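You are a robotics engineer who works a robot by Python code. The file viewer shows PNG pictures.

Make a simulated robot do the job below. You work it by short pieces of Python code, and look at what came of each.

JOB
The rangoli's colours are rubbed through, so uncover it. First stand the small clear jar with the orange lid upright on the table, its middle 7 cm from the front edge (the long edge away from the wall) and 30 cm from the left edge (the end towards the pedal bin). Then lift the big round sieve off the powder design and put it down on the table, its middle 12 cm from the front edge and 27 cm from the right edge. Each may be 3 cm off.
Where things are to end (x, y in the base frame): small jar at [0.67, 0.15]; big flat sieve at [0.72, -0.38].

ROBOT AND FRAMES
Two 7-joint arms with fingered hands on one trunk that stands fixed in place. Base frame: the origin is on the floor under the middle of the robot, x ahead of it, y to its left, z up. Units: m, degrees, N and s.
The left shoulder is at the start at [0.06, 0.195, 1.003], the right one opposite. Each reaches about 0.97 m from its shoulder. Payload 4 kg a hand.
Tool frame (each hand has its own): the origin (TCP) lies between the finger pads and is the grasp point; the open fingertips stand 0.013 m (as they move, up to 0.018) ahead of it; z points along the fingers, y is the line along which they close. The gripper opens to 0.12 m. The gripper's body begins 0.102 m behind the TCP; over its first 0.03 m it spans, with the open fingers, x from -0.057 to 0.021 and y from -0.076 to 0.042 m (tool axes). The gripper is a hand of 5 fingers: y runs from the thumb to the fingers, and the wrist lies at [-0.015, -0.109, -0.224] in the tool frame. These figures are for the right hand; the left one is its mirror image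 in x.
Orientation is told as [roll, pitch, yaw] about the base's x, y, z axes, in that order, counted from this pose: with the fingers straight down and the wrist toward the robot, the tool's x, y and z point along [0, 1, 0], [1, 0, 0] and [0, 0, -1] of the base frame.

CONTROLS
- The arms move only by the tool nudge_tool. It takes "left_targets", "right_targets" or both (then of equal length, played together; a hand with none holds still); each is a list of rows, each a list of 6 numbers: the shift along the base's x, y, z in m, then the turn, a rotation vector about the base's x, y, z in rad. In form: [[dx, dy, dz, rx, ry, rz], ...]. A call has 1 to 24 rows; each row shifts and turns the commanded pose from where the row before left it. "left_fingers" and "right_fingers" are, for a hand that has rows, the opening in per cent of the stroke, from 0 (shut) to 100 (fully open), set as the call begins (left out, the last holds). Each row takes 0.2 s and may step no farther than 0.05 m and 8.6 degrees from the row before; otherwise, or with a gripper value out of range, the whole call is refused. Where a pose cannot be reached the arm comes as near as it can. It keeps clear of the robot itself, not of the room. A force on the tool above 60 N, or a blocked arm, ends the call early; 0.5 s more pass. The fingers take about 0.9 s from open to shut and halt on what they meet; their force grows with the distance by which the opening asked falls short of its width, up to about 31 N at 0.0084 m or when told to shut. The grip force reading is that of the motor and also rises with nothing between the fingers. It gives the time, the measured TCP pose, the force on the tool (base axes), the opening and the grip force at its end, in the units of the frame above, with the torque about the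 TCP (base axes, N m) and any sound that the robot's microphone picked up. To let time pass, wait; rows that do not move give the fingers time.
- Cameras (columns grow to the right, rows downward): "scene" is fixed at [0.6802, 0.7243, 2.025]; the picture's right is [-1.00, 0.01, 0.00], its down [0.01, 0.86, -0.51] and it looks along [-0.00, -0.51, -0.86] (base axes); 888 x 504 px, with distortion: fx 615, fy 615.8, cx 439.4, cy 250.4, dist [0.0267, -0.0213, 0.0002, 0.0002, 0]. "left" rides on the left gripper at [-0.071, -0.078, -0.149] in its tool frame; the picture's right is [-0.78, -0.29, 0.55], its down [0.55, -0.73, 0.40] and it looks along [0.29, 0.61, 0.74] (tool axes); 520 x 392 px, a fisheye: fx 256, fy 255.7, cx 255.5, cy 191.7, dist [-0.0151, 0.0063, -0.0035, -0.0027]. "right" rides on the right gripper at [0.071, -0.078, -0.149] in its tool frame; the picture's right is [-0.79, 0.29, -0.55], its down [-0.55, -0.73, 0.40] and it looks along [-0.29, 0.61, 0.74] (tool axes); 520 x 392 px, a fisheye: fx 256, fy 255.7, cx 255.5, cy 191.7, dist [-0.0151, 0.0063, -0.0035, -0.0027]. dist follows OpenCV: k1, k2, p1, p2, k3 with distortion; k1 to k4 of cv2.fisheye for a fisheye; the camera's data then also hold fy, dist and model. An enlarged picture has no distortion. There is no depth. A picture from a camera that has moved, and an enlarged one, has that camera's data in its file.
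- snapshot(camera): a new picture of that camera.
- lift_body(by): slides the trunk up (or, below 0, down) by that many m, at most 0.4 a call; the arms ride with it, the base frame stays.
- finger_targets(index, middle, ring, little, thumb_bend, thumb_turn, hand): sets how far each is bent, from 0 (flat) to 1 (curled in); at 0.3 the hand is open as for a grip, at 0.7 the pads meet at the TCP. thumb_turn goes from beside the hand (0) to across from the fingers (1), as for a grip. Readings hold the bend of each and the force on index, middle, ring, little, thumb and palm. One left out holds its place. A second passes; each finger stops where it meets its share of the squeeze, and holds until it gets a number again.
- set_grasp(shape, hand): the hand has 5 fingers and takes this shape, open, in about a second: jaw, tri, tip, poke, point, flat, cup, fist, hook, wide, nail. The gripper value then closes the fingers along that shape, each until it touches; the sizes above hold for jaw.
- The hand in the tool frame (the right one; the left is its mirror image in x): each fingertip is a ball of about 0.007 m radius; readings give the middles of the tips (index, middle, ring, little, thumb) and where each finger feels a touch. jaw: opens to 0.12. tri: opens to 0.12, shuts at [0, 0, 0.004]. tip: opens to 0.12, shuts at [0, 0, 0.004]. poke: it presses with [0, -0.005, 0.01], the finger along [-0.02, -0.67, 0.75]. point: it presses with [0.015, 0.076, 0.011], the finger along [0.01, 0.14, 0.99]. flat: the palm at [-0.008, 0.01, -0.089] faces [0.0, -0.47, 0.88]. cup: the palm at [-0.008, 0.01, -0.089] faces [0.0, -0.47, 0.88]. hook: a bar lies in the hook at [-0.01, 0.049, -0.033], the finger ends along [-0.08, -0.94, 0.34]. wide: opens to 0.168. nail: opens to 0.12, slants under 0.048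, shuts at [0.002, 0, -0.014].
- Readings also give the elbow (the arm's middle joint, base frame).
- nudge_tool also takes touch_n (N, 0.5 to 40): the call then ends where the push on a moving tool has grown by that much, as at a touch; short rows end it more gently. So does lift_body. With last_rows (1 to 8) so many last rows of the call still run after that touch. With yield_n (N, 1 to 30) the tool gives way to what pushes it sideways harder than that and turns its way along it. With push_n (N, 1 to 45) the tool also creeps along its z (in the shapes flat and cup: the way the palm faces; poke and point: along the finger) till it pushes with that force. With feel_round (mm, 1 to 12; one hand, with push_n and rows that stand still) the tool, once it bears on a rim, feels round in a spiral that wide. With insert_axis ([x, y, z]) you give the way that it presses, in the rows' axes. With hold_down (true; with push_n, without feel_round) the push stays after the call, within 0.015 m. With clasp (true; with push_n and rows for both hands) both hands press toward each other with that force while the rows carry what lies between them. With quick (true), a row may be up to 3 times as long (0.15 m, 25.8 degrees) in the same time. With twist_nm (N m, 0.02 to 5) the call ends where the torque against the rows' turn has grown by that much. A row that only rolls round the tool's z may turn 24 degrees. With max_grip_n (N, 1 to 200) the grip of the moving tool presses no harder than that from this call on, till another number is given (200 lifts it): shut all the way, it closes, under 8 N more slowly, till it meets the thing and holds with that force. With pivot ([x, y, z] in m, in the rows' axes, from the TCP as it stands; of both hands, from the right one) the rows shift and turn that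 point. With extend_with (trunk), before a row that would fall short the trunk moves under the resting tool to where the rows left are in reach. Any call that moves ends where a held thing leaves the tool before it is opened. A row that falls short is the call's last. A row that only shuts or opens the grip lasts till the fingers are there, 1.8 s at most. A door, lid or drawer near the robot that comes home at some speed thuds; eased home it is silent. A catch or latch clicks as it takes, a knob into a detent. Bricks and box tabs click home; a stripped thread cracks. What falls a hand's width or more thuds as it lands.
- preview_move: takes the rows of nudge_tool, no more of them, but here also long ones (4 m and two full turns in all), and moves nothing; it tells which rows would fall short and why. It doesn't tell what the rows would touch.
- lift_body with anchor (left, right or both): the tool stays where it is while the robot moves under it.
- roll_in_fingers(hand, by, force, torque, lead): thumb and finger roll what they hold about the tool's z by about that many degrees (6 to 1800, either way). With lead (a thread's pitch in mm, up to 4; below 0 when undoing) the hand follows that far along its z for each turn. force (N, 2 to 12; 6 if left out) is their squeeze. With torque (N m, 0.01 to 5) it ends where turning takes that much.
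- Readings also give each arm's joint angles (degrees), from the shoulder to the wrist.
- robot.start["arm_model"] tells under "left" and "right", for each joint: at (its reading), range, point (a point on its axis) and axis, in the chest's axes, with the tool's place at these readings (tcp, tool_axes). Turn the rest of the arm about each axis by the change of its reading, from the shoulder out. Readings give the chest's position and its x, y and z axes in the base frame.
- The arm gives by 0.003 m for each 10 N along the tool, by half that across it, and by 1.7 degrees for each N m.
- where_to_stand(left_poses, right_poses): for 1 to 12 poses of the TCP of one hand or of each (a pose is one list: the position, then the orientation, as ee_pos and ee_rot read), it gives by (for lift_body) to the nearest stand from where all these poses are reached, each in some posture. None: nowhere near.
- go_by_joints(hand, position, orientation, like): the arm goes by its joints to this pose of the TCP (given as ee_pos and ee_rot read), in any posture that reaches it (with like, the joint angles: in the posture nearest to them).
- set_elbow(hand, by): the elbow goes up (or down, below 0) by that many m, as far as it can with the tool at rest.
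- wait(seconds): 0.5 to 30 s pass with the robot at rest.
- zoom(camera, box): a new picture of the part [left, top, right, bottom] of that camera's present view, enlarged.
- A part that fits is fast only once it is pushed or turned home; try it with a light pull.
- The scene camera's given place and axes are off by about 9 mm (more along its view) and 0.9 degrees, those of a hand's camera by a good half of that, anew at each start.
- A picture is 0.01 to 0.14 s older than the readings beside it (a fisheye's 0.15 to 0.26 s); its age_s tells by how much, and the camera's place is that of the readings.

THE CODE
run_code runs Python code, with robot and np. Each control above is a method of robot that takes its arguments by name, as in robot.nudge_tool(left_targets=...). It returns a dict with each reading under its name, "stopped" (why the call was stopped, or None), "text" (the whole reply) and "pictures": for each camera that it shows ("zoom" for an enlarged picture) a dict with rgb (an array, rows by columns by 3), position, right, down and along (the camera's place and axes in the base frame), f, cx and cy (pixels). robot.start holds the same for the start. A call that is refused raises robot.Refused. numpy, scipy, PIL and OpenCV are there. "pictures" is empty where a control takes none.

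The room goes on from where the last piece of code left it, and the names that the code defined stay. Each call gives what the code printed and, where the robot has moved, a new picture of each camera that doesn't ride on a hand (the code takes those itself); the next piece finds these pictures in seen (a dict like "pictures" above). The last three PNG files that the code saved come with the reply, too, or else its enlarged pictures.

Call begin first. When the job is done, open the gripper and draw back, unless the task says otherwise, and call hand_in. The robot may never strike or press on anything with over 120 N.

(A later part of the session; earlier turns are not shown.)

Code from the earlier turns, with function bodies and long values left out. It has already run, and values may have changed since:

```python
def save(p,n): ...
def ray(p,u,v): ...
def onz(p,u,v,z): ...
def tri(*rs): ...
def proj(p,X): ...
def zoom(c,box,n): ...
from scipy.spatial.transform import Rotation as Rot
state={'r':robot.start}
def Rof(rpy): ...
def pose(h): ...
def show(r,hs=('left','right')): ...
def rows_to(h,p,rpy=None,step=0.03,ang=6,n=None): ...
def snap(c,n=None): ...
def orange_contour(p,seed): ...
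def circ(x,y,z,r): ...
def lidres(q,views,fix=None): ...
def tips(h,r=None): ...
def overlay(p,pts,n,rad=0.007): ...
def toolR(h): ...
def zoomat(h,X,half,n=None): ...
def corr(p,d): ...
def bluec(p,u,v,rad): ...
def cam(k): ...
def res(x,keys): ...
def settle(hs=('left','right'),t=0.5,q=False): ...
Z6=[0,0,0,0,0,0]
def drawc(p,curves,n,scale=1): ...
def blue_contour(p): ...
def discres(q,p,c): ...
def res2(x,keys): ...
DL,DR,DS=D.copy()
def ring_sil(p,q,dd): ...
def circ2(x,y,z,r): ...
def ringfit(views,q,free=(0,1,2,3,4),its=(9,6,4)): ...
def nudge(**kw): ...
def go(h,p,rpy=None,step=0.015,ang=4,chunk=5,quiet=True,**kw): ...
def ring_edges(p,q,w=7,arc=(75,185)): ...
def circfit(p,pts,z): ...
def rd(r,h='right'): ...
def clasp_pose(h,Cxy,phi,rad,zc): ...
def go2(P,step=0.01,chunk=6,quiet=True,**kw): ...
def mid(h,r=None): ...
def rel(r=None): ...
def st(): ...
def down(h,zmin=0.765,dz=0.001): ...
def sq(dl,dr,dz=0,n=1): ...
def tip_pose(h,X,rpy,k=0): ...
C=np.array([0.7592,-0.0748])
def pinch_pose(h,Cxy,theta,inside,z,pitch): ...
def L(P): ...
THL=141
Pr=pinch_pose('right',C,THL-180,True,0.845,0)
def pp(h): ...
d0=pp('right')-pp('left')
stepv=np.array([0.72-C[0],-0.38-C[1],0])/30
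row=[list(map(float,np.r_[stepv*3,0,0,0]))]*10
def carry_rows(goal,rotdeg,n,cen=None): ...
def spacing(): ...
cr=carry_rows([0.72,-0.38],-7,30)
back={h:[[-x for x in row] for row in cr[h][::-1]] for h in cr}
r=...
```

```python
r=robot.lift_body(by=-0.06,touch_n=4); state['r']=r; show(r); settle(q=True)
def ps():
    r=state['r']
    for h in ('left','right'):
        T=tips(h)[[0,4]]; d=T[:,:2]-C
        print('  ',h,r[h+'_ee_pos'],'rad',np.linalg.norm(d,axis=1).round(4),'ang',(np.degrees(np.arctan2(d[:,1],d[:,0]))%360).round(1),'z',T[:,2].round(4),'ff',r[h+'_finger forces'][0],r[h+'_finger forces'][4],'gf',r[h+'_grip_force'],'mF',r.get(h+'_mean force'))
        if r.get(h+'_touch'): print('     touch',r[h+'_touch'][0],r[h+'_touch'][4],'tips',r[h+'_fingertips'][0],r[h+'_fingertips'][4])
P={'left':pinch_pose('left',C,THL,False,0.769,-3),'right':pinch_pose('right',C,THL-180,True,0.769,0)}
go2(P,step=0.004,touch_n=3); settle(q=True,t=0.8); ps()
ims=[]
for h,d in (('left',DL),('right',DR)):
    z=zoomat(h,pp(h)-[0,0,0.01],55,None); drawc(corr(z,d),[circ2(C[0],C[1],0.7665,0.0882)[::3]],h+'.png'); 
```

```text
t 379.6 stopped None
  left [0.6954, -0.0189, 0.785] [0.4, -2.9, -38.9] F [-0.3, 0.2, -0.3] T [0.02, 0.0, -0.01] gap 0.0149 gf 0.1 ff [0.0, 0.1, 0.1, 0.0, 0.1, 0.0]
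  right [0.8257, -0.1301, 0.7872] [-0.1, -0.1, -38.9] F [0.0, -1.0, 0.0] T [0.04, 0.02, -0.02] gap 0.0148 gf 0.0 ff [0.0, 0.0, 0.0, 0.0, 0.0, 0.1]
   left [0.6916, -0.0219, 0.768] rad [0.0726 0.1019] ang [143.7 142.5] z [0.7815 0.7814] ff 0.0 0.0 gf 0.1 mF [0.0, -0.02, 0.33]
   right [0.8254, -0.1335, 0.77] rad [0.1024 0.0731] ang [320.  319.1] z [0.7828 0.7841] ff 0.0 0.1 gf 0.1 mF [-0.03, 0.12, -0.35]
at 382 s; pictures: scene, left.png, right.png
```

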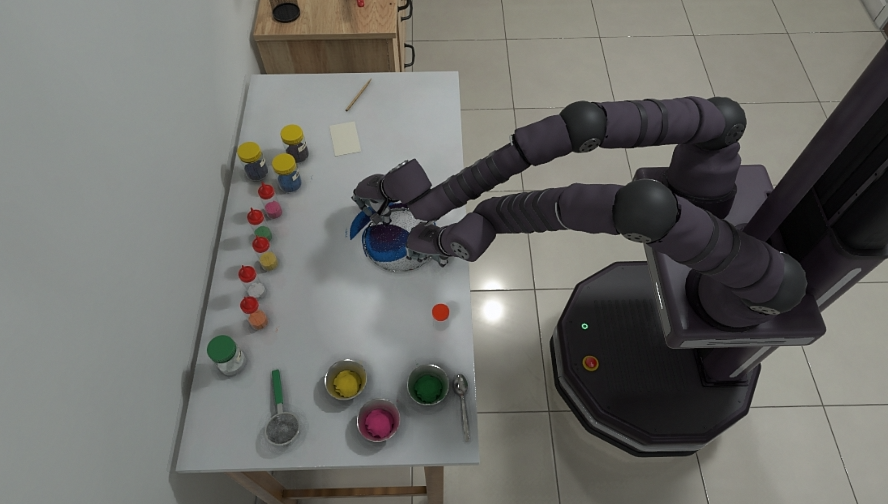

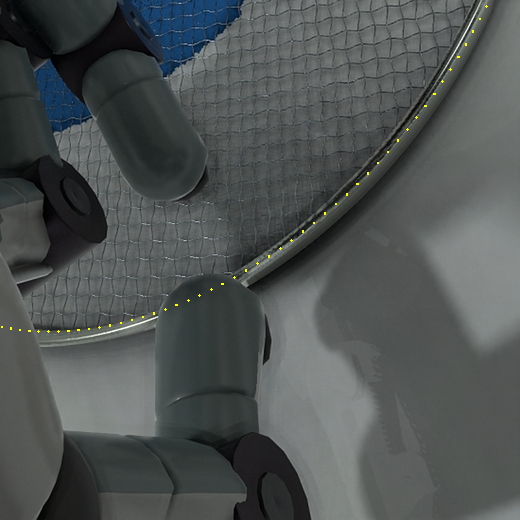

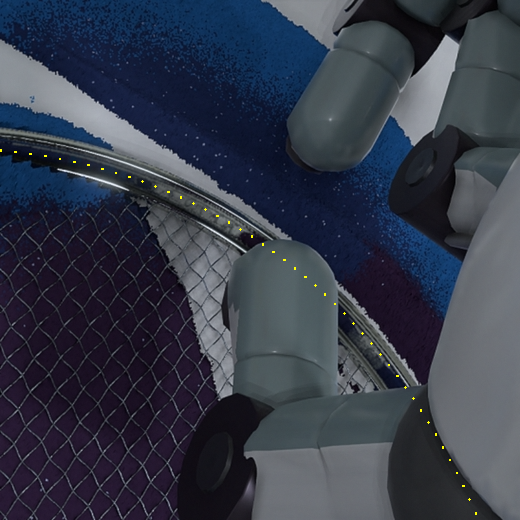

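```python
uL=np.array([np.cos(np.radians(THL-180)),np.sin(np.radians(THL-180)),0]); vL=np.array([-uL[1],uL[0],0])
def mv(h,d,n=1,z=2,**kw): return nudge(**{h+'_targets':[list(map(float,np.r_[np.array(d)/n,0,0,0]))]*n+[Z6]*z},**kw)
mv('left',uL*0.001+vL*0.002)
r=nudge(left_targets=[[0,0,-0.001,0,0,0]]*16,touch_n=1.5); settle(q=True,t=0.8); ps()
zoomat('left',pp('left')-[0,0,0.005],45,'a.png')
```

```text
STOP stopped in row 16 (left hand): the force on the tool changed by as much as was asked; the commanded pose now lies on the row's line, as far along as the tool got
   left [0.6965, -0.0217, 0.7557] rad [0.0692 0.0982] ang [139.3 140.6] z [0.7696 0.7691] ff 1.5 0.0 gf 0.1 mF [-0.21, -0.42, 1.63]
     touch [-0.005, 0.0099, -0.006] None tips [0.0002, 0.0137, -0.0132] [-0.0012, -0.0153, -0.0142]
   right [0.8254, -0.1336, 0.7701] rad [0.1025 0.0732] ang [319.9 319. ] z [0.7829 0.7842] ff 0.0 0.0 gf 0.1 mF [-0.21, 0.19, 0.33]
at 388 s; pictures: scene, a.png
```

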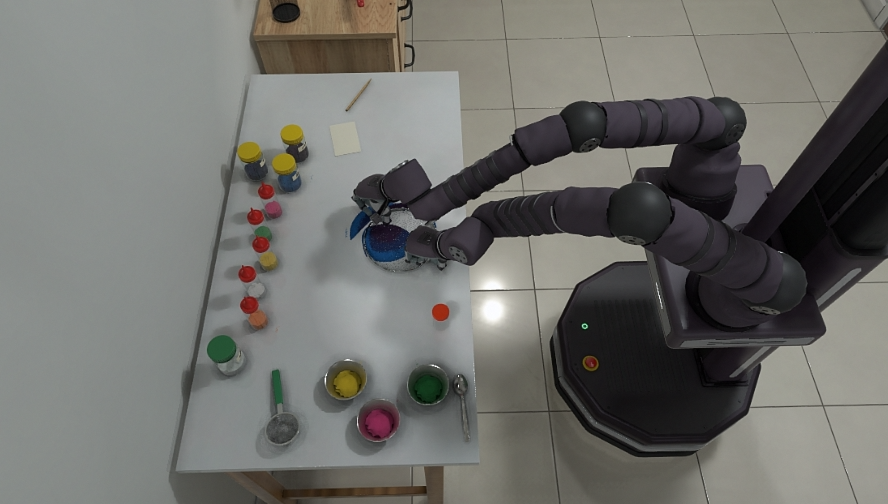

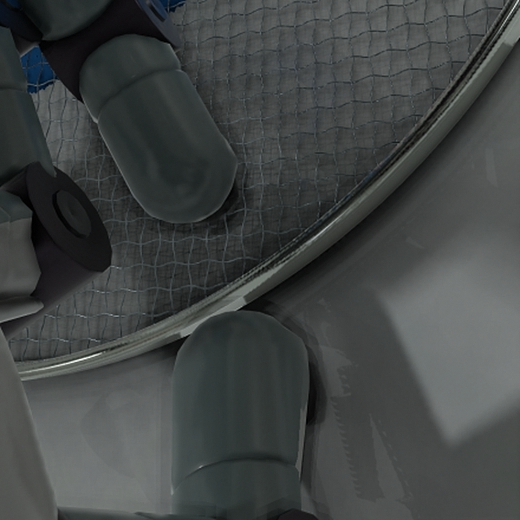

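```python
mv('left',[0,0,0.002]); 
def fine(h,target_r,tol=0.0008):
    for i in range(4):
        T=tips(h)[[0,4]]; m=T.mean(0)[:2]-C; e=target_r-np.linalg.norm(m)
        if abs(e)<tol: break
        mv(h,np.r_[m/np.linalg.norm(m)*e*0.8,0],z=3)
fine('left',0.0866); ps()
r=nudge(left_targets=[[0,0,-0.0007,0,0,0]]*8,touch_n=1.5); settle(q=True,t=0.5); ps()
```

```text
left [0.6948, -0.0193, 0.7563] rad [0.0713 0.101 ] ang [139.4 140.2] z [0.7697 0.7697] ff 0.1 0.1 gf 0.0 mF [0.13, -0.19, 0.42]
   right [0.8254, -0.1336, 0.7701] rad [0.1025 0.0732] ang [319.9 319.1] z [0.7829 0.7842] ff 0.1 0.1 gf 0.0 mF [0.12, 0.04, -0.11]
STOP stopped in row 6 (left hand): the force on the tool changed by as much as was asked; the commanded pose now lies on the row's line, as far along as the tool got
   left [0.6933, -0.018, 0.7548] rad [0.074 0.103] ang [139.9 140.2] z [0.7688 0.7682] ff 1.4 0.1 gf 0.0 mF [0.63, 0.38, 1.22]
     touch [-0.0049, 0.0099, -0.0055] None tips [-0.0013, 0.0137, -0.0133] [-0.0012, -0.0153, -0.0142]
   right [0.8254, -0.1335, 0.7701] rad [0.1024 0.0732] ang [320.  319.1] z [0.7829 0.7842] ff 0.0 0.1 gf 0.1 mF [0.28, -0.03, 0.23]
at 392 s; pictures: scene
```

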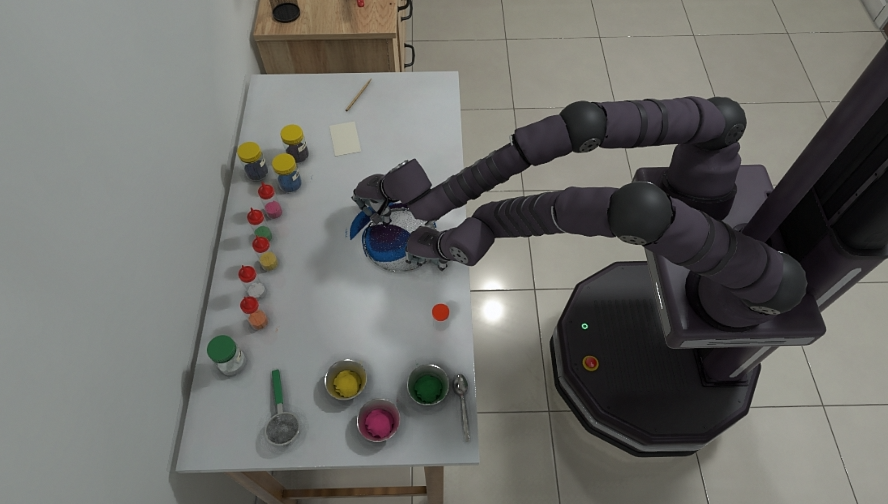

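```python
r=nudge(left_targets=[list(map(float,np.r_[uL*0.001,0,0,0]))]+[Z6]*7,left_fingers=0,max_grip_n=5); ps()
settle(q=True,t=1.0); ps()
z0=zoomat('left',pp('left')-[0,0,0.005],60,'a.png')
r=nudge(left_targets=[[0,0,0.002,0,0,0]]*4); ps()
for i in range(3): settle(q=True,t=2.0); ps()
z1=zoomat('left',pp('left')-[0,0,0.005],60,'b.png')
snap('right','c.png')
```

```text
left [0.6949, -0.0181, 0.7551] rad [0.0813 0.0956] ang [140.3 140.2] z [0.7685 0.7696] ff 4.2 4.0 gf 4.7 mF [0.2, -0.33, 1.59]
     touch [0.0019, -0.0007, -0.0086] [-0.002, -0.004, -0.0099] tips [-0.0027, 0.0051, -0.0131] [-0.0023, -0.0091, -0.015]
   right [0.8254, -0.1336, 0.7701] rad [0.1025 0.0732] ang [319.9 319. ] z [0.7829 0.7842] ff 0.1 0.1 gf 0.0 mF [0.06, 0.14, 0.0]
   left [0.6949, -0.0181, 0.7551] rad [0.0813 0.0956] ang [140.3 140.2] z [0.7685 0.7696] ff 4.2 4.1 gf 5.7 mF [-0.1, -0.47, 1.71]
     touch [0.0018, -0.0013, -0.0074] [-0.0022, -0.0042, -0.0102] tips [-0.0027, 0.0051, -0.0131] [-0.0023, -0.0091, -0.015]
   right [0.8254, -0.1336, 0.7701] rad [0.1025 0.0732] ang [319.9 319. ] z [0.7829 0.7842] ff 0.0 0.1 gf 0.0 mF [0.23, -0.01, -0.04]
   left [0.6943, -0.0193, 0.7624] rad [0.0819 0.0953] ang [141.1 141. ] z [0.7749 0.7769] ff 3.0 3.5 gf 4.7 mF None
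     touch [0.0015, -0.001, -0.0079] [0.0007, -0.0036, -0.0077] tips [-0.0025, 0.0041, -0.0123] [-0.0023, -0.0091, -0.015]
   right [0.8254, -0.1336, 0.7701] rad [0.1025 0.0732] ang [319.9 319.1] z [0.7829 0.7842] ff 0.1 0.0 gf 0.0 mF None
   left [0.6945, -0.0193, 0.7626] rad [0.0818 0.0949] ang [141.  140.9] z [0.7751 0.7765] ff 3.2 3.4 gf 4.7 mF [0.05, 0.1, -0.14]
     touch [0.0012, -0.0022, -0.0087] [-0.0009, -0.0033, -0.0083] tips [-0.0025, 0.0041, -0.0123] [-0.0022, -0.0089, -0.0144]
   right [0.8254, -0.1336, 0.7701] rad [0.1025 0.0732] ang [319.9 319.1] z [0.7829 0.7842] ff 0.0 0.0 gf 0.2 mF [0.04, 0.0, -0.04]
   left [0.6945, -0.0193, 0.7626] rad [0.0818 0.0949] ang [141.  140.9] z [0.7751 0.7765] ff 4.3 4.5 gf 5.3 mF [0.0, -0.16, -0.31]
     touch [-0.0001, -0.0021, -0.0093] [-0.0005, -0.0038, -0.0087] tips [-0.0025, 0.0041, -0.0123] [-0.0022, -0.0089, -0.0144]
   right [0.8254, -0.1336, 0.7701] rad [0.1025 0.0732] ang [319.9 319.1] z [0.7829 0.7842] ff 0.0 0.0 gf 0.0 mF [0.16, -0.12, -0.08]
   left [0.6945, -0.0193, 0.7626] rad [0.0818 0.0949] ang [141.  140.9] z [0.7751 0.7765] ff 4.1 4.5 gf 5.3 mF [-0.08, -0.12, -0.13]
     touch [0.0002, -0.0014, -0.0086] [-0.0005, -0.0047, -0.0082] tips [-0.0025, 0.0041, -0.0123] [-0.0022, -0.0089, -0.0144]
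   right [0.8254, -0.1336, 0.7701] rad [0.1025 0.0732] ang [319.9 319.1] z [0.7829 0.7842] ff 0.0 0.0 gf 0.1 mF [0.14, -0.14, -0.01]
at 403 s; pictures: scene, a.png, b.png, c.png
```

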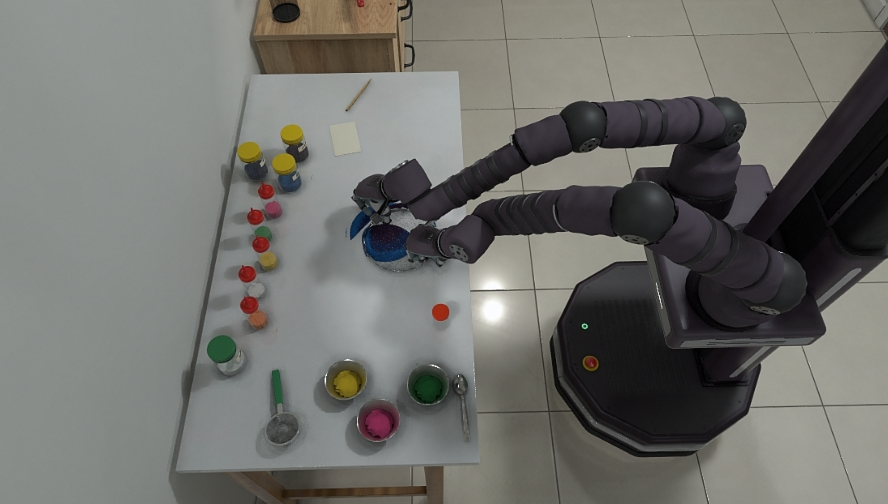

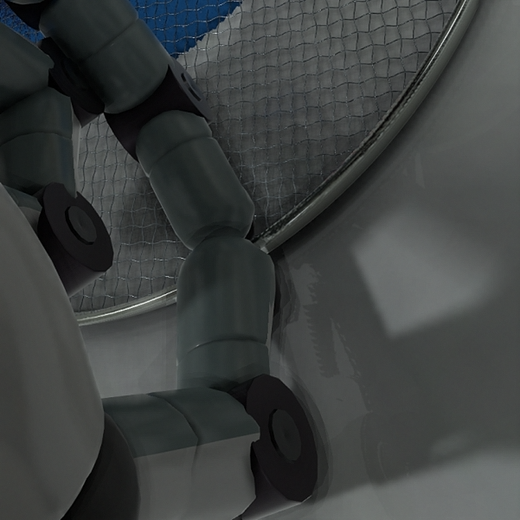

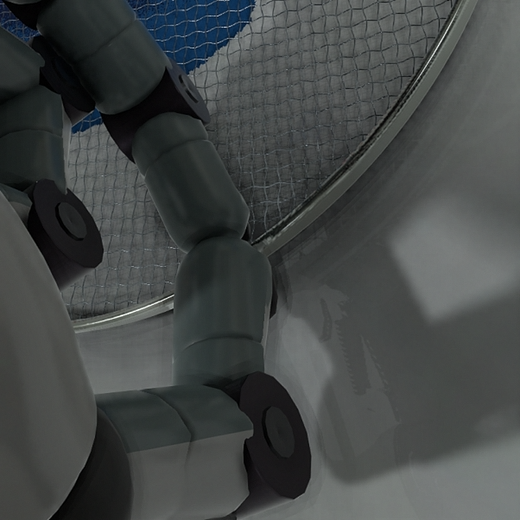

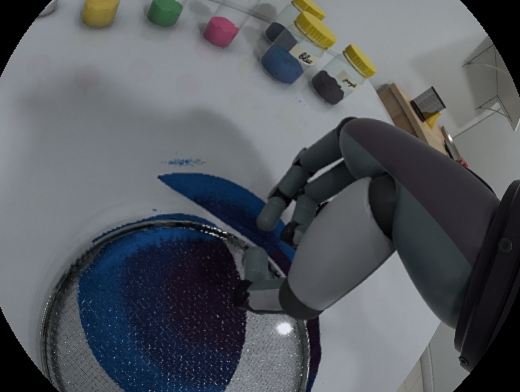

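```python
r=nudge(left_targets=[[0,0,-0.001,0,0,0]]*7+[Z6],touch_n=1.2); settle(q=True); ps()
r=mv('right',uL*0.002+[0,0,-0.005],n=2,touch_n=2); settle(q=True,t=0.8); ps()
z=zoomat('right',pp('right')-[0,0,0.01],55,None); drawc(corr(z,DR),[circ2(C[0],C[1],0.7665,0.0882)[::3]],'a.png',2)
```

```text
STOP stopped in row 7 (left hand): the force on the tool changed by as much as was asked; the commanded pose now lies on the row's line, as far along as the tool got
   left [0.6939, -0.0191, 0.7574] rad [0.0824 0.0955] ang [141.2 141. ] z [0.7699 0.7713] ff 4.1 4.1 gf 4.9 mF [0.11, -0.06, 0.17]
     touch [0.0008, -0.0021, -0.0082] [0.0006, -0.0041, -0.0069] tips [-0.0025, 0.0041, -0.0123] [-0.0022, -0.0089, -0.0144]
   right [0.8254, -0.1335, 0.77] rad [0.1024 0.0731] ang [320.  319.1] z [0.7828 0.7841] ff 0.1 0.0 gf 0.1 mF [-0.23, 0.16, -0.02]
   left [0.6939, -0.0191, 0.7574] rad [0.0824 0.0955] ang [141.2 141. ] z [0.7699 0.7713] ff 4.1 4.2 gf 5.1 mF [-0.03, 0.05, 0.28]
     touch [0.0008, -0.0015, -0.0076] [0.0006, -0.004, -0.0072] tips [-0.0025, 0.0041, -0.0123] [-0.0022, -0.0089, -0.0144]
   right [0.8286, -0.1336, 0.7636] rad [0.1049 0.0756] ang [321.1 320.6] z [0.7764 0.7777] ff 0.0 0.1 gf 0.0 mF [0.15, -0.31, 0.02]
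at 407 s; pictures: scene, a.png
```

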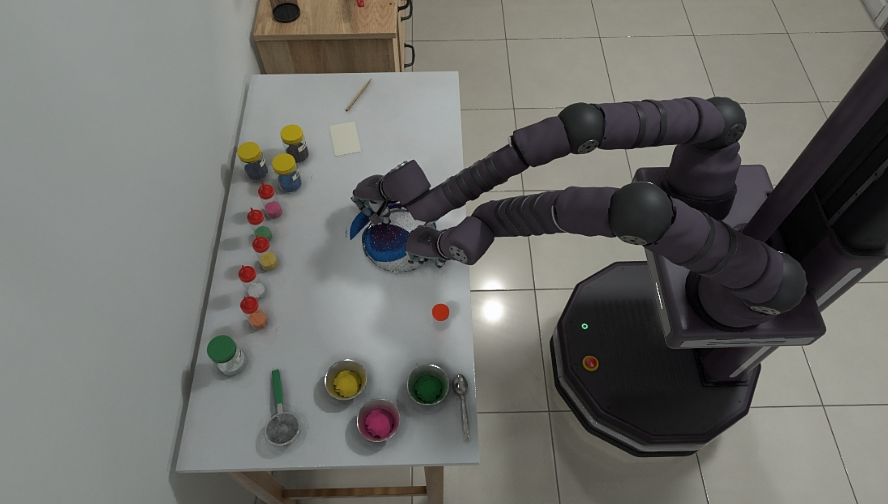

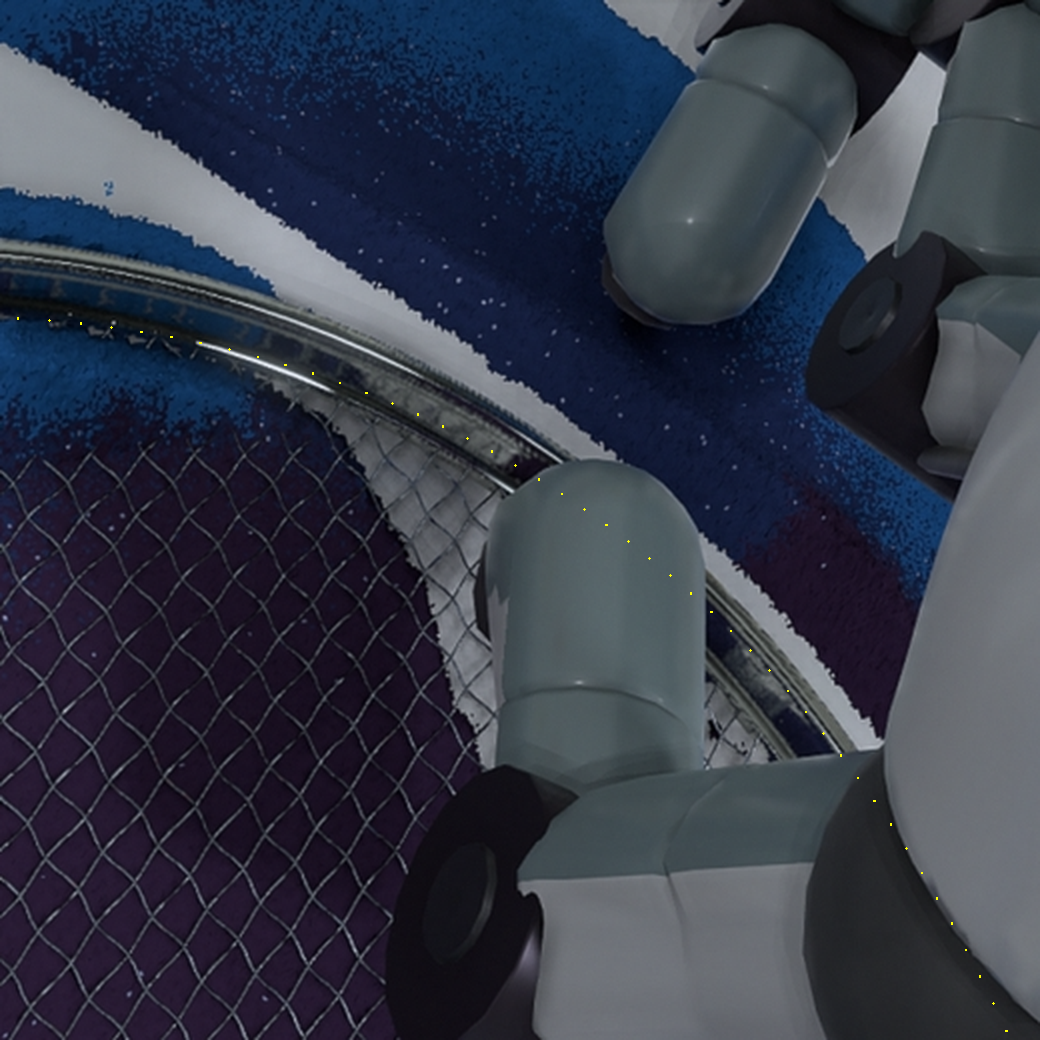

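```python
HA=zoomat('right',[C[0]+0.02,C[1]+0.01,0.765],125,None)
drawc(corr(HA,DR),[circ(C[0],C[1],0.7665,0.0882)],'a.png',2)
HB=zoomat('left',[C[0],C[1]-0.01,0.765],125,None)
drawc(corr(HB,DL),[circ(C[0],C[1],0.7665,0.0882)],'b.png',2)
```

```text
at 407 s; pictures: a.png, b.png
```

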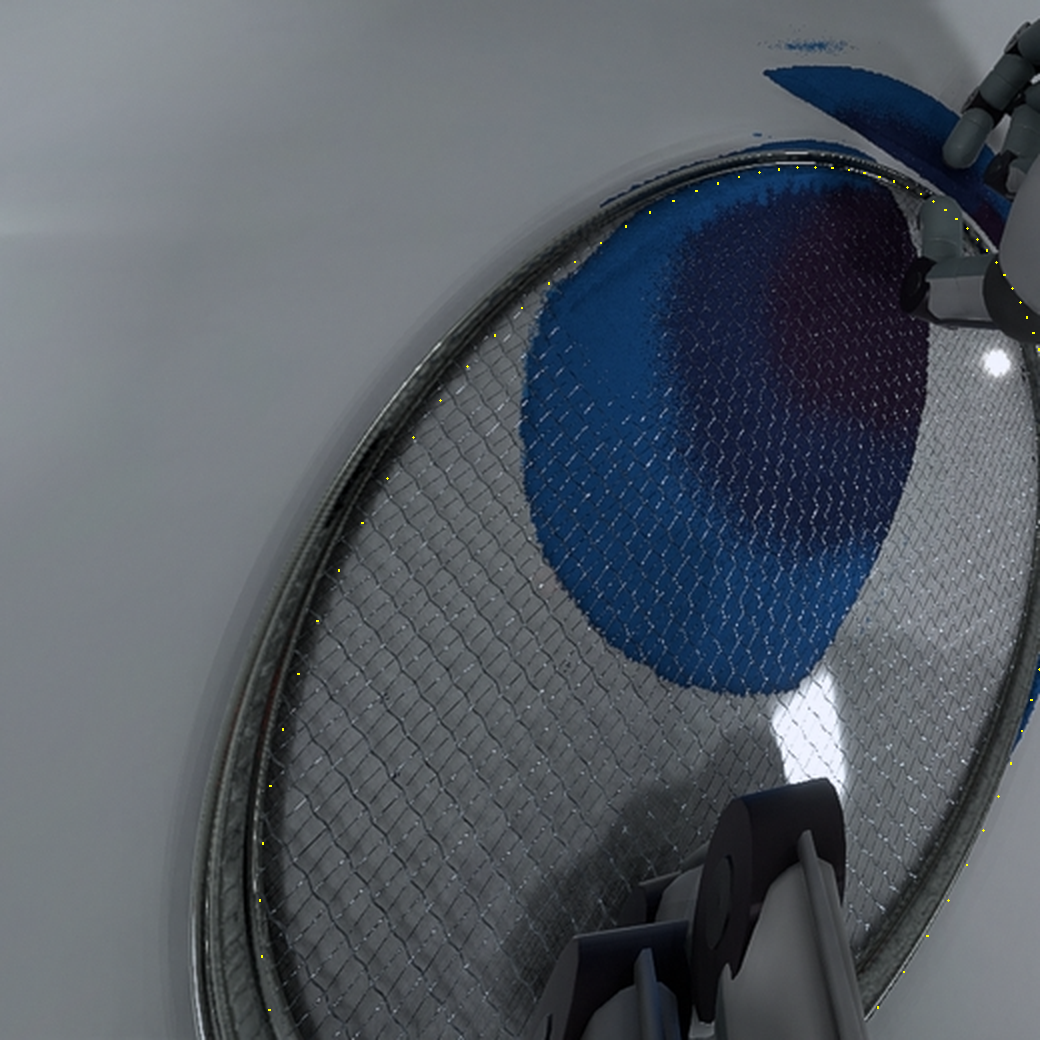

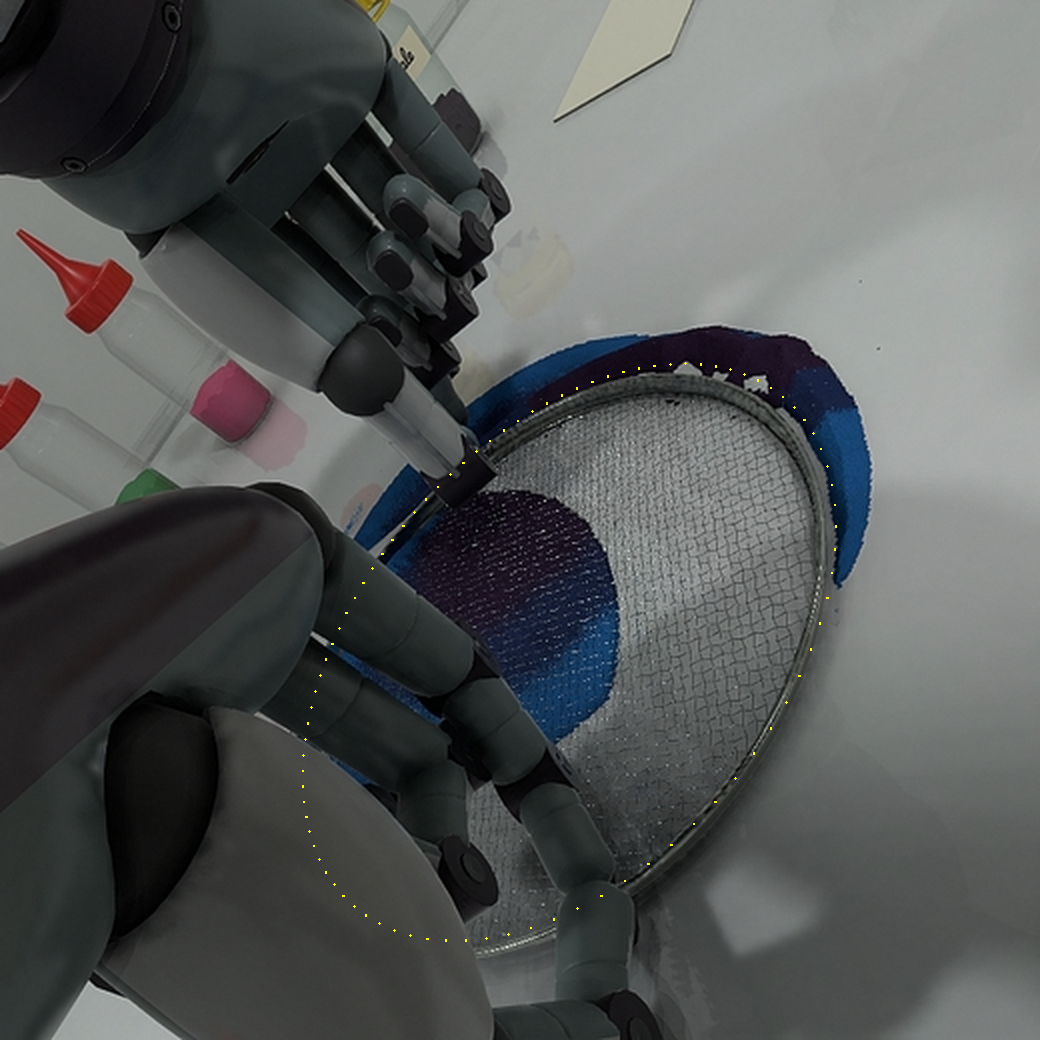

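```python
pa=[(198,950),(218,770),(272,612),(350,472),(440,352),(545,252),(660,180),(790,153),(900,176),(985,235),(1034,660),(985,808),(930,918),(880,992)]
pb=[(520,430),(590,388),(680,376),(770,408),(820,490),(826,580),(790,690),(725,795),(650,870),(500,950)]
print(circfit(corr(HA,DR),[(u/2-.25,v/2-.25) for u,v in pa],0.7668))
print(circfit(corr(HB,DL),[(u/2-.25,v/2-.25) for u,v in pb],0.7668))
print(pp('left'),pp('right'))
```

```text
(array([ 0.7628, -0.0724,  0.0903]), np.float64(0.002))
(array([ 0.7582, -0.0708,  0.0872]), np.float64(0.002))
[ 0.69001184 -0.01895233  0.77060475] [ 0.8292424  -0.13177384  0.77704684]
at 407 s; pictures: none, as the robot has not moved
```

```python
C=np.array([0.7612,-0.0718])
d=np.r_[np.array([0.8335,-0.1258])-pp('right')[:2],0]
mv('right',d,n=3,z=3); print(pp('right'))
r=nudge(right_targets=[[0,0,-0.001,0,0,0]]*12,touch_n=1.3); settle(q=True,t=0.8); ps(); print(pp('right'))
z=zoomat('right',pp('right')-[0,0,0.005],45,'a.png')
```

```text
[ 0.8328424  -0.12607384  0.77784684]
STOP stopped in row 12 (right hand): the force on the tool changed by as much as was asked; the commanded pose now lies on the row's line, as far along as the tool got
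   left [0.6938, -0.0191, 0.7574] rad [0.0822 0.0953] ang [143.7 143.2] z [0.7699 0.7713] ff 4.1 4.0 gf 4.9 mF [0.03, 0.05, 0.03]
     touch [0.0014, -0.001, -0.0082] [0.0002, -0.0042, -0.0066] tips [-0.0025, 0.0041, -0.0123] [-0.0022, -0.0089, -0.0144]
   right [0.8318, -0.1281, 0.7554] rad [0.1044 0.0751] ang [322.5 322.7] z [0.7682 0.7695] ff 0.0 1.5 gf 0.2 mF [-0.11, -0.08, 0.71]
     touch None [-0.0006, -0.0105, -0.0063] tips [0.0021, 0.014, -0.0128] [0.0015, -0.0153, -0.0141]
[ 0.83244588 -0.12630685  0.76885111]
at 412 s; pictures: scene, a.png
```

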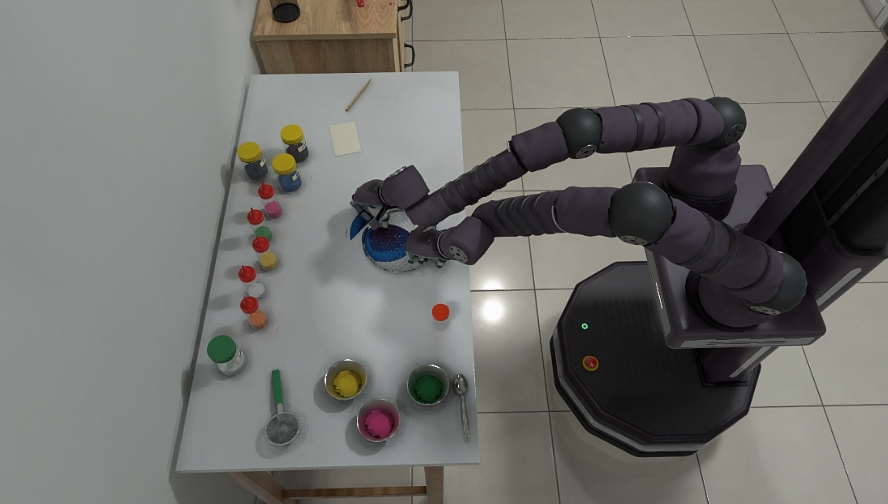

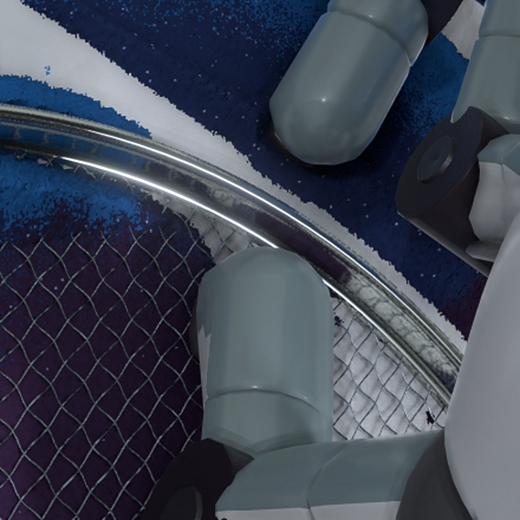

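```python
r=nudge(right_targets=[[0,0,-0.0005,0,0,0]]+[Z6]*7,right_fingers=0,max_grip_n=5); ps()
settle(q=True,t=1.0); ps(); print(spacing(),pp('left'),pp('right'))
z=zoomat('right',pp('right')-[0,0,0.005],60,'a.png')
```

```text
left [0.6937, -0.019, 0.7574] rad [0.0823 0.0954] ang [143.7 143.2] z [0.7699 0.7713] ff 4.3 5.1 gf 4.9 mF [-0.6, 0.51, 0.06]
     touch [0.0013, -0.0016, -0.0083] [-0.0001, -0.0042, -0.0067] tips [-0.0025, 0.0041, -0.0123] [-0.0022, -0.0089, -0.0144]
   right [0.8314, -0.128, 0.7549] rad [0.0954 0.0803] ang [323.3 322.9] z [0.769  0.7696] ff 4.3 2.5 gf 5.3 mF [1.11, -0.71, 1.2]
     touch [0.0029, -0.0004, -0.0108] [-0.002, -0.0044, -0.0074] tips [0.0033, 0.0054, -0.0141] [0.0022, -0.0097, -0.0147]
   left [0.6938, -0.019, 0.7574] rad [0.0823 0.0953] ang [143.7 143.8] z [0.7699 0.7707] ff 4.5 5.3 gf 5.2 mF [-0.45, 0.24, -0.25]
     touch [0.0005, -0.002, -0.0075] [0.0002, -0.0039, -0.0062] tips [-0.0025, 0.0041, -0.0123] [-0.0032, -0.0089, -0.0138]
   right [0.8314, -0.128, 0.7549] rad [0.0954 0.0803] ang [323.3 322.9] z [0.769  0.7696] ff 4.2 2.5 gf 4.7 mF [1.12, -0.96, 1.42]
     touch [0.0029, -0.0008, -0.0104] [-0.0018, -0.0039, -0.0071] tips [0.0033, 0.0054, -0.0141] [0.0022, -0.0097, -0.0147]
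(0.1766, -36.6, -0.001) [ 0.68961012 -0.01925202  0.77030606] [ 0.83147558 -0.12449028  0.76929518]
at 416 s; pictures: scene, a.png
```

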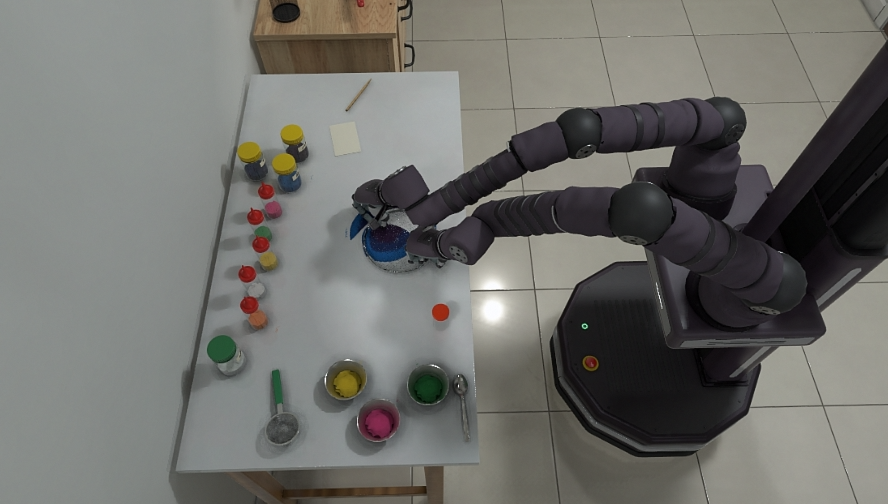

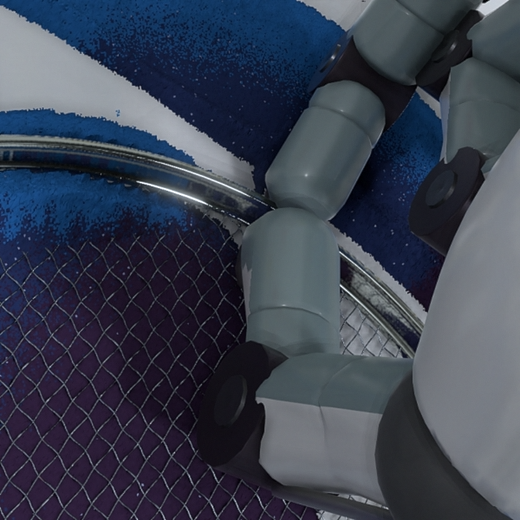

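```python
r=nudge(left_targets=[Z6]*3,left_fingers=5,max_grip_n=5); settle(q=True); ps()
r=nudge(left_targets=[[0,0,-0.0007,0,0,0]]*7,touch_n=2); settle(q=True); ps()
r=nudge(left_targets=[Z6]*8,left_fingers=0,max_grip_n=5); settle(q=True); ps(); print(spacing())
```

```text
left [0.6938, -0.0191, 0.7574] rad [0.0754 0.0968] ang [142.9 143.3] z [0.771  0.7711] ff 0.0 0.0 gf 0.0 mF [-0.09, -0.12, -0.09]
   right [0.8313, -0.1278, 0.7549] rad [0.0952 0.0801] ang [323.4 323. ] z [0.769  0.7696] ff 3.8 3.5 gf 5.2 mF [0.47, -0.1, 1.75]
     touch [0.0035, 0.0001, -0.0107] [-0.0019, -0.004, -0.007] tips [0.0033, 0.0054, -0.0141] [0.0022, -0.0097, -0.0147]
STOP stopped in row 7 (left hand): the force on the tool changed by as much as was asked; the commanded pose now lies on the row's line, as far along as the tool got
   left [0.6949, -0.0196, 0.7536] rad [0.0757 0.0966] ang [143.6 143.1] z [0.7676 0.7678] ff 0.5 0.1 gf 0.1 mF [-0.31, 1.02, 0.71]
     touch [-0.0061, 0.0061, -0.006] None tips [-0.0023, 0.0095, -0.0135] [-0.0024, -0.0114, -0.0148]
   right [0.8314, -0.1278, 0.7551] rad [0.0953 0.0801] ang [323.4 323.1] z [0.7692 0.7698] ff 3.1 3.0 gf 5.2 mF [0.14, -0.13, 0.84]
     touch [0.0024, 0.0004, -0.0107] [-0.0025, -0.0038, -0.0072] tips [0.0033, 0.0054, -0.0141] [0.0022, -0.0097, -0.0147]
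   left [0.6948, -0.0195, 0.7541] rad [0.0809 0.0943] ang [143.8 142.9] z [0.7685 0.7684] ff 2.6 4.1 gf 4.8 mF [-1.06, 0.56, 1.74]
     touch [0.0014, -0.0013, -0.0092] [-0.0018, -0.0045, -0.0092] tips [-0.0028, 0.0045, -0.0142] [-0.002, -0.0089, -0.0148]
   right [0.831, -0.1283, 0.755] rad [0.0944 0.0803] ang [322.9 322.4] z [0.7685 0.7704] ff 4.7 4.2 gf 4.9 mF [0.38, -0.07, 2.03]
     touch [0.0002, -0.0003, -0.0106] [-0.002, -0.003, -0.0073] tips [0.0031, 0.0045, -0.0135] [0.0019, -0.0095, -0.0154]
(0.1749, -37.0, 0.001)
at 423 s; pictures: scene
```

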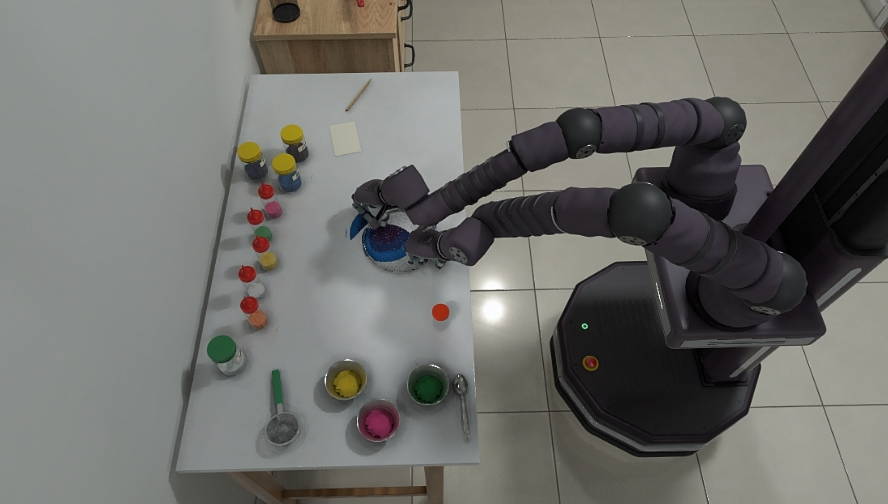

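```python
r=robot.lift_body(by=0.012,touch_n=10); state['r']=r; print(r['stopped']); ps()
for i in range(2): settle(q=True,t=1.5); ps()
print(spacing())
HA=zoomat('right',[C[0]+0.02,C[1]+0.01,0.775],125,'a.png')
HB=zoomat('left',[C[0],C[1]-0.01,0.775],125,'b.png')
SA=zoom('scene',[335,185,455,285],'c.png')
```

```text
None
   left [0.6959, -0.0178, 0.767] rad [0.081  0.0949] ang [142.3 141.5] z [0.7814 0.7804] ff 2.9 4.0 gf 4.5 mF None
     touch [-0.0014, -0.0014, -0.0101] [-0.0007, -0.0028, -0.0088] tips [-0.0028, 0.0045, -0.0142] [-0.0017, -0.0094, -0.0139]
   right [0.8317, -0.1288, 0.7669] rad [0.0956 0.0828] ang [322.1 322.5] z [0.78   0.7819] ff 4.2 2.9 gf 5.3 mF None
     touch [-0.0006, -0.0004, -0.0088] [-0.0009, -0.0027, -0.0084] tips [0.0017, 0.0049, -0.0131] [0.002, -0.0079, -0.015]
   left [0.696, -0.0178, 0.7673] rad [0.0807 0.0948] ang [142.9 141.5] z [0.7815 0.7807] ff 2.6 4.2 gf 4.9 mF [-0.79, 0.85, -0.4]
     touch [-0.0012, -0.001, -0.01] [-0.0014, -0.0022, -0.0085] tips [-0.0037, 0.0048, -0.014] [-0.0017, -0.0094, -0.0139]
   right [0.8317, -0.1287, 0.7672] rad [0.0954 0.0827] ang [322.8 322.5] z [0.7801 0.7822] ff 4.3 2.8 gf 4.8 mF [0.95, -0.54, -0.16]
     touch [-0.0004, 0.0005, -0.0076] [-0.0013, -0.003, -0.0075] tips [0.0028, 0.0048, -0.0129] [0.002, -0.0079, -0.015]
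   left [0.696, -0.0178, 0.7673] rad [0.0802 0.0948] ang [142.6 141.5] z [0.7818 0.7807] ff 3.0 4.7 gf 4.7 mF [-1.2, 0.88, -0.29]
     touch [0.0009, -0.0007, -0.0103] [0.0006, -0.0025, -0.0082] tips [-0.0032, 0.0053, -0.0142] [-0.0017, -0.0094, -0.0139]
   right [0.8317, -0.1287, 0.7671] rad [0.0954 0.0827] ang [322.8 322.5] z [0.78   0.7821] ff 4.3 2.8 gf 5.2 mF [1.15, -0.87, -0.11]
     touch [0.0001, -0.0002, -0.0083] [-0.0011, -0.003, -0.0084] tips [0.0028, 0.0048, -0.0129] [0.002, -0.0079, -0.015]
(0.1766, -37.7, -0.0002)
at 427 s; pictures: scene, a.png, b.png, c.png
```

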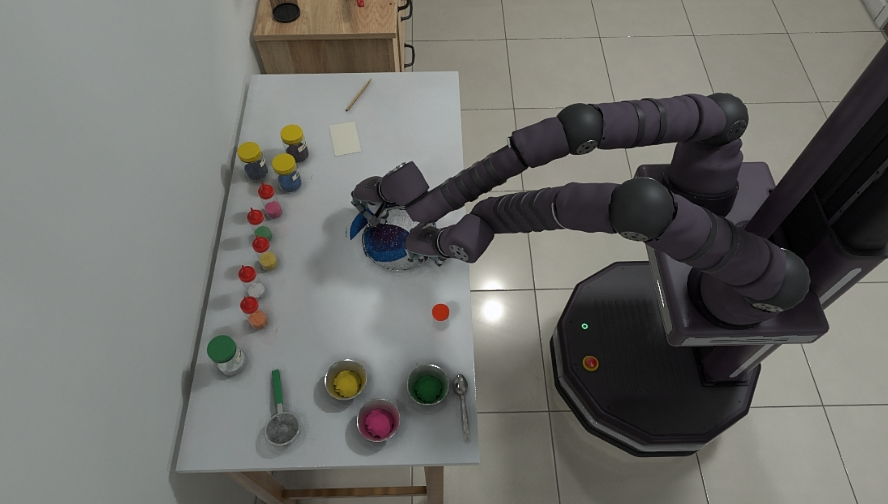

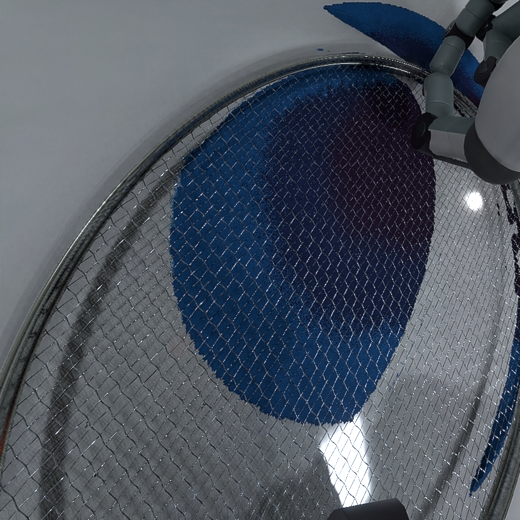

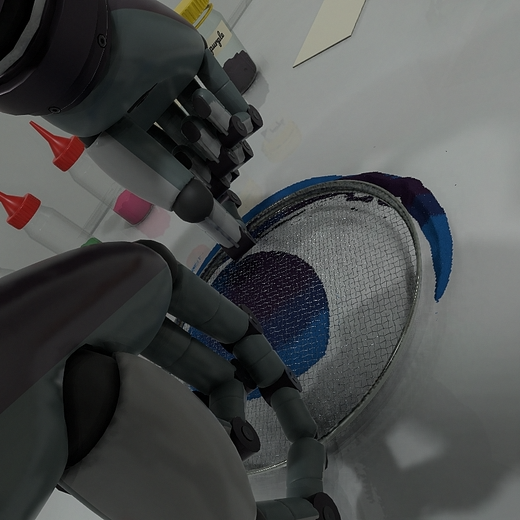

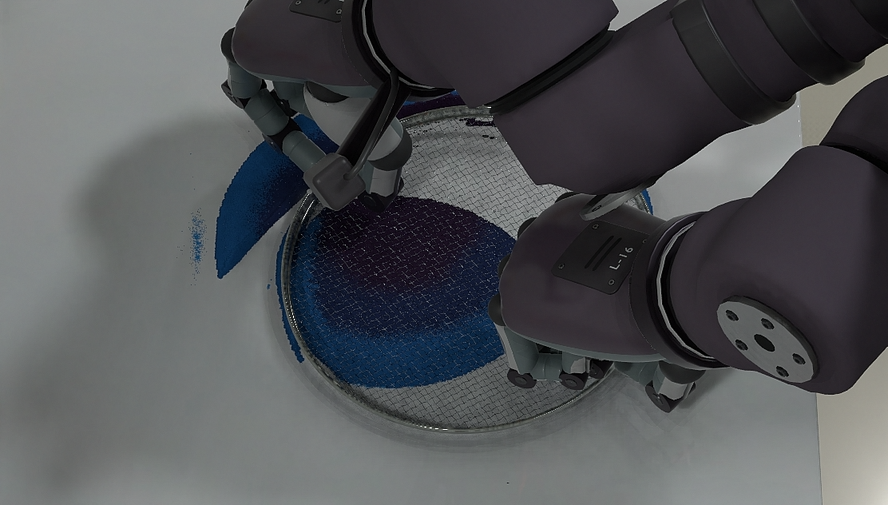

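```python
def comp():
    r=state['r']; l=r['left_finger forces']; g=r['right_finger forces']
    return ((l[4]-l[0])+(g[0]-g[4]))/2
def held():
    r=state['r']; return all(r[h+'_finger forces'][0]+r[h+'_finger forces'][4]>3 for h in ('left','right'))
def brief():
    r=state['r']; print(r['t'],((pp('left')+pp('right'))/2).round(4),spacing(),'comp',round(comp(),2),[ (r[h+'_finger forces'][0],r[h+'_finger forces'][4],[t[2] if t else None for t in (r[h+'_touch'][0],r[h+'_touch'][4])] if r.get(h+'_touch') else None) for h in ('left','right')])
r=robot.lift_body(by=0.018,touch_n=10); state['r']=r; brief()
def axis():
    d=pp('right')-pp('left'); d[2]=0; return d/np.linalg.norm(d)
u=axis()
r=nudge(left_targets=[list(map(float,np.r_[-u*0.0004,0,0,0])),Z6,Z6],right_targets=[list(map(float,np.r_[u*0.0004,0,0,0])),Z6,Z6]); brief()
N=64
cr=carry_rows([0.72,-0.38],-8,N); k=0
def seg(n=4):
    global k
    u=axis(); c=comp(); e=float(np.clip((c-0.3)*0.0004,-0.0008,0.0008)) if abs(c-0.3)>0.6 else 0
    rl=np.array(cr['left'][k:k+n]); rr=np.array(cr['right'][k:k+n])
    rl[:,:3]-=u*e/2/len(rl); rr[:,:3]+=u*e/2/len(rr)
    r=nudge(left_targets=rl.tolist(),right_targets=rr.tolist()); k+=n; brief()
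    return held() and not r['stopped']
for i in range(3):
    if not seg(): break
HB=zoomat('left',(pp('left')+pp('right'))/2,125,'b.png')
```

```text
428.8 [ 0.7618 -0.0724  0.7981] (0.1746, -37.2, -0.0006) comp 1.7 [(2.9, 4.6, [-0.0105, -0.0077]), (4.7, 3.0, [-0.0083, -0.0074])]
429.5 [ 0.7627 -0.0722  0.7987] (0.1765, -36.6, -0.0006) comp 0.4 [(3.6, 4.0, [-0.0092, -0.0086]), (4.2, 3.8, [-0.0081, -0.0081])]
431.0 [ 0.7585 -0.0924  0.7986] (0.1776, -38.1, -0.0017) comp 1.3 [(3.0, 4.5, [-0.0102, -0.0081]), (4.6, 3.5, [-0.0084, -0.0072])]
432.3 [ 0.7551 -0.1116  0.7993] (0.1762, -37.5, 0.0003) comp -1.3 [(4.2, 2.8, [-0.008, -0.0079]), (3.4, 4.6, [-0.0091, -0.0076])]
433.7 [ 0.7533 -0.1304  0.7989] (0.1767, -39.1, -0.0014) comp 0.4 [(4.1, 4.3, [-0.0082, -0.0075]), (4.2, 3.6, [-0.0086, -0.0074])]
at 434 s; pictures: scene, b.png
```

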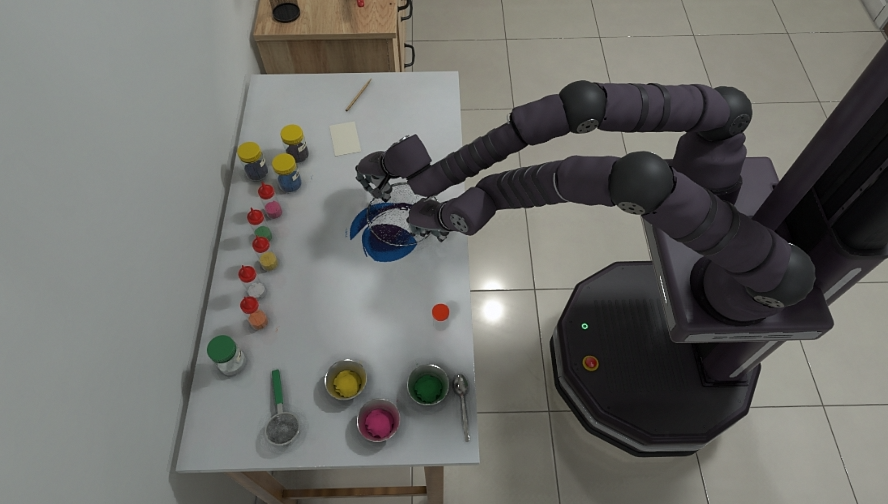

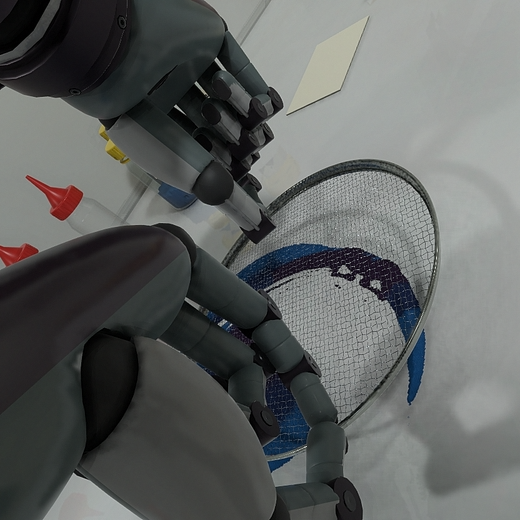

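```python
for i in range(7):
    if not seg(): break
HB=zoomat('left',(pp('left')+pp('right'))/2,125,'b.png'); print(k)
```

```text
435.1 [ 0.752  -0.1494  0.7994] (0.1767, -38.9, -0.0005) comp 2.4 [(3.0, 5.3, [-0.0094, -0.008]), (5.0, 2.5, [-0.0083, -0.0083])]
436.4 [ 0.7486 -0.1698  0.7978] (0.1762, -39.3, 0.0009) comp -0.6 [(4.0, 3.3, [-0.0074, -0.008]), (4.1, 4.6, [-0.0082, -0.0085])]
437.6 [ 0.7454 -0.1885  0.7986] (0.1775, -40.2, 0.0022) comp 1.5 [(2.9, 4.4, [-0.0087, -0.0071]), (5.0, 3.5, [-0.0088, -0.0077])]
438.9 [ 0.743  -0.2065  0.7984] (0.1767, -40.6, 0.0004) comp -1.0 [(4.3, 3.2, [-0.0094, -0.0084]), (4.1, 5.0, [-0.009, -0.0065])]
440.5 [ 0.7397 -0.2274  0.7981] (0.1745, -40.9, 0.0008) comp -0.05 [(4.3, 4.3, [-0.0089, -0.0075]), (4.4, 4.5, [-0.0092, -0.0085])]
441.8 [ 0.738  -0.2463  0.7975] (0.1756, -42.0, 0.0024) comp -0.6 [(4.6, 4.0, [-0.009, -0.0078]), (4.1, 4.7, [-0.0091, -0.0061])]
443.2 [ 0.735  -0.2647  0.798 ] (0.1769, -43.1, 0.0012) comp 3.9 [(0.1, 5.3, [None, -0.0074]), (5.6, 3.0, [-0.0082, -0.0087])]
40
at 443 s; pictures: scene, b.png
```

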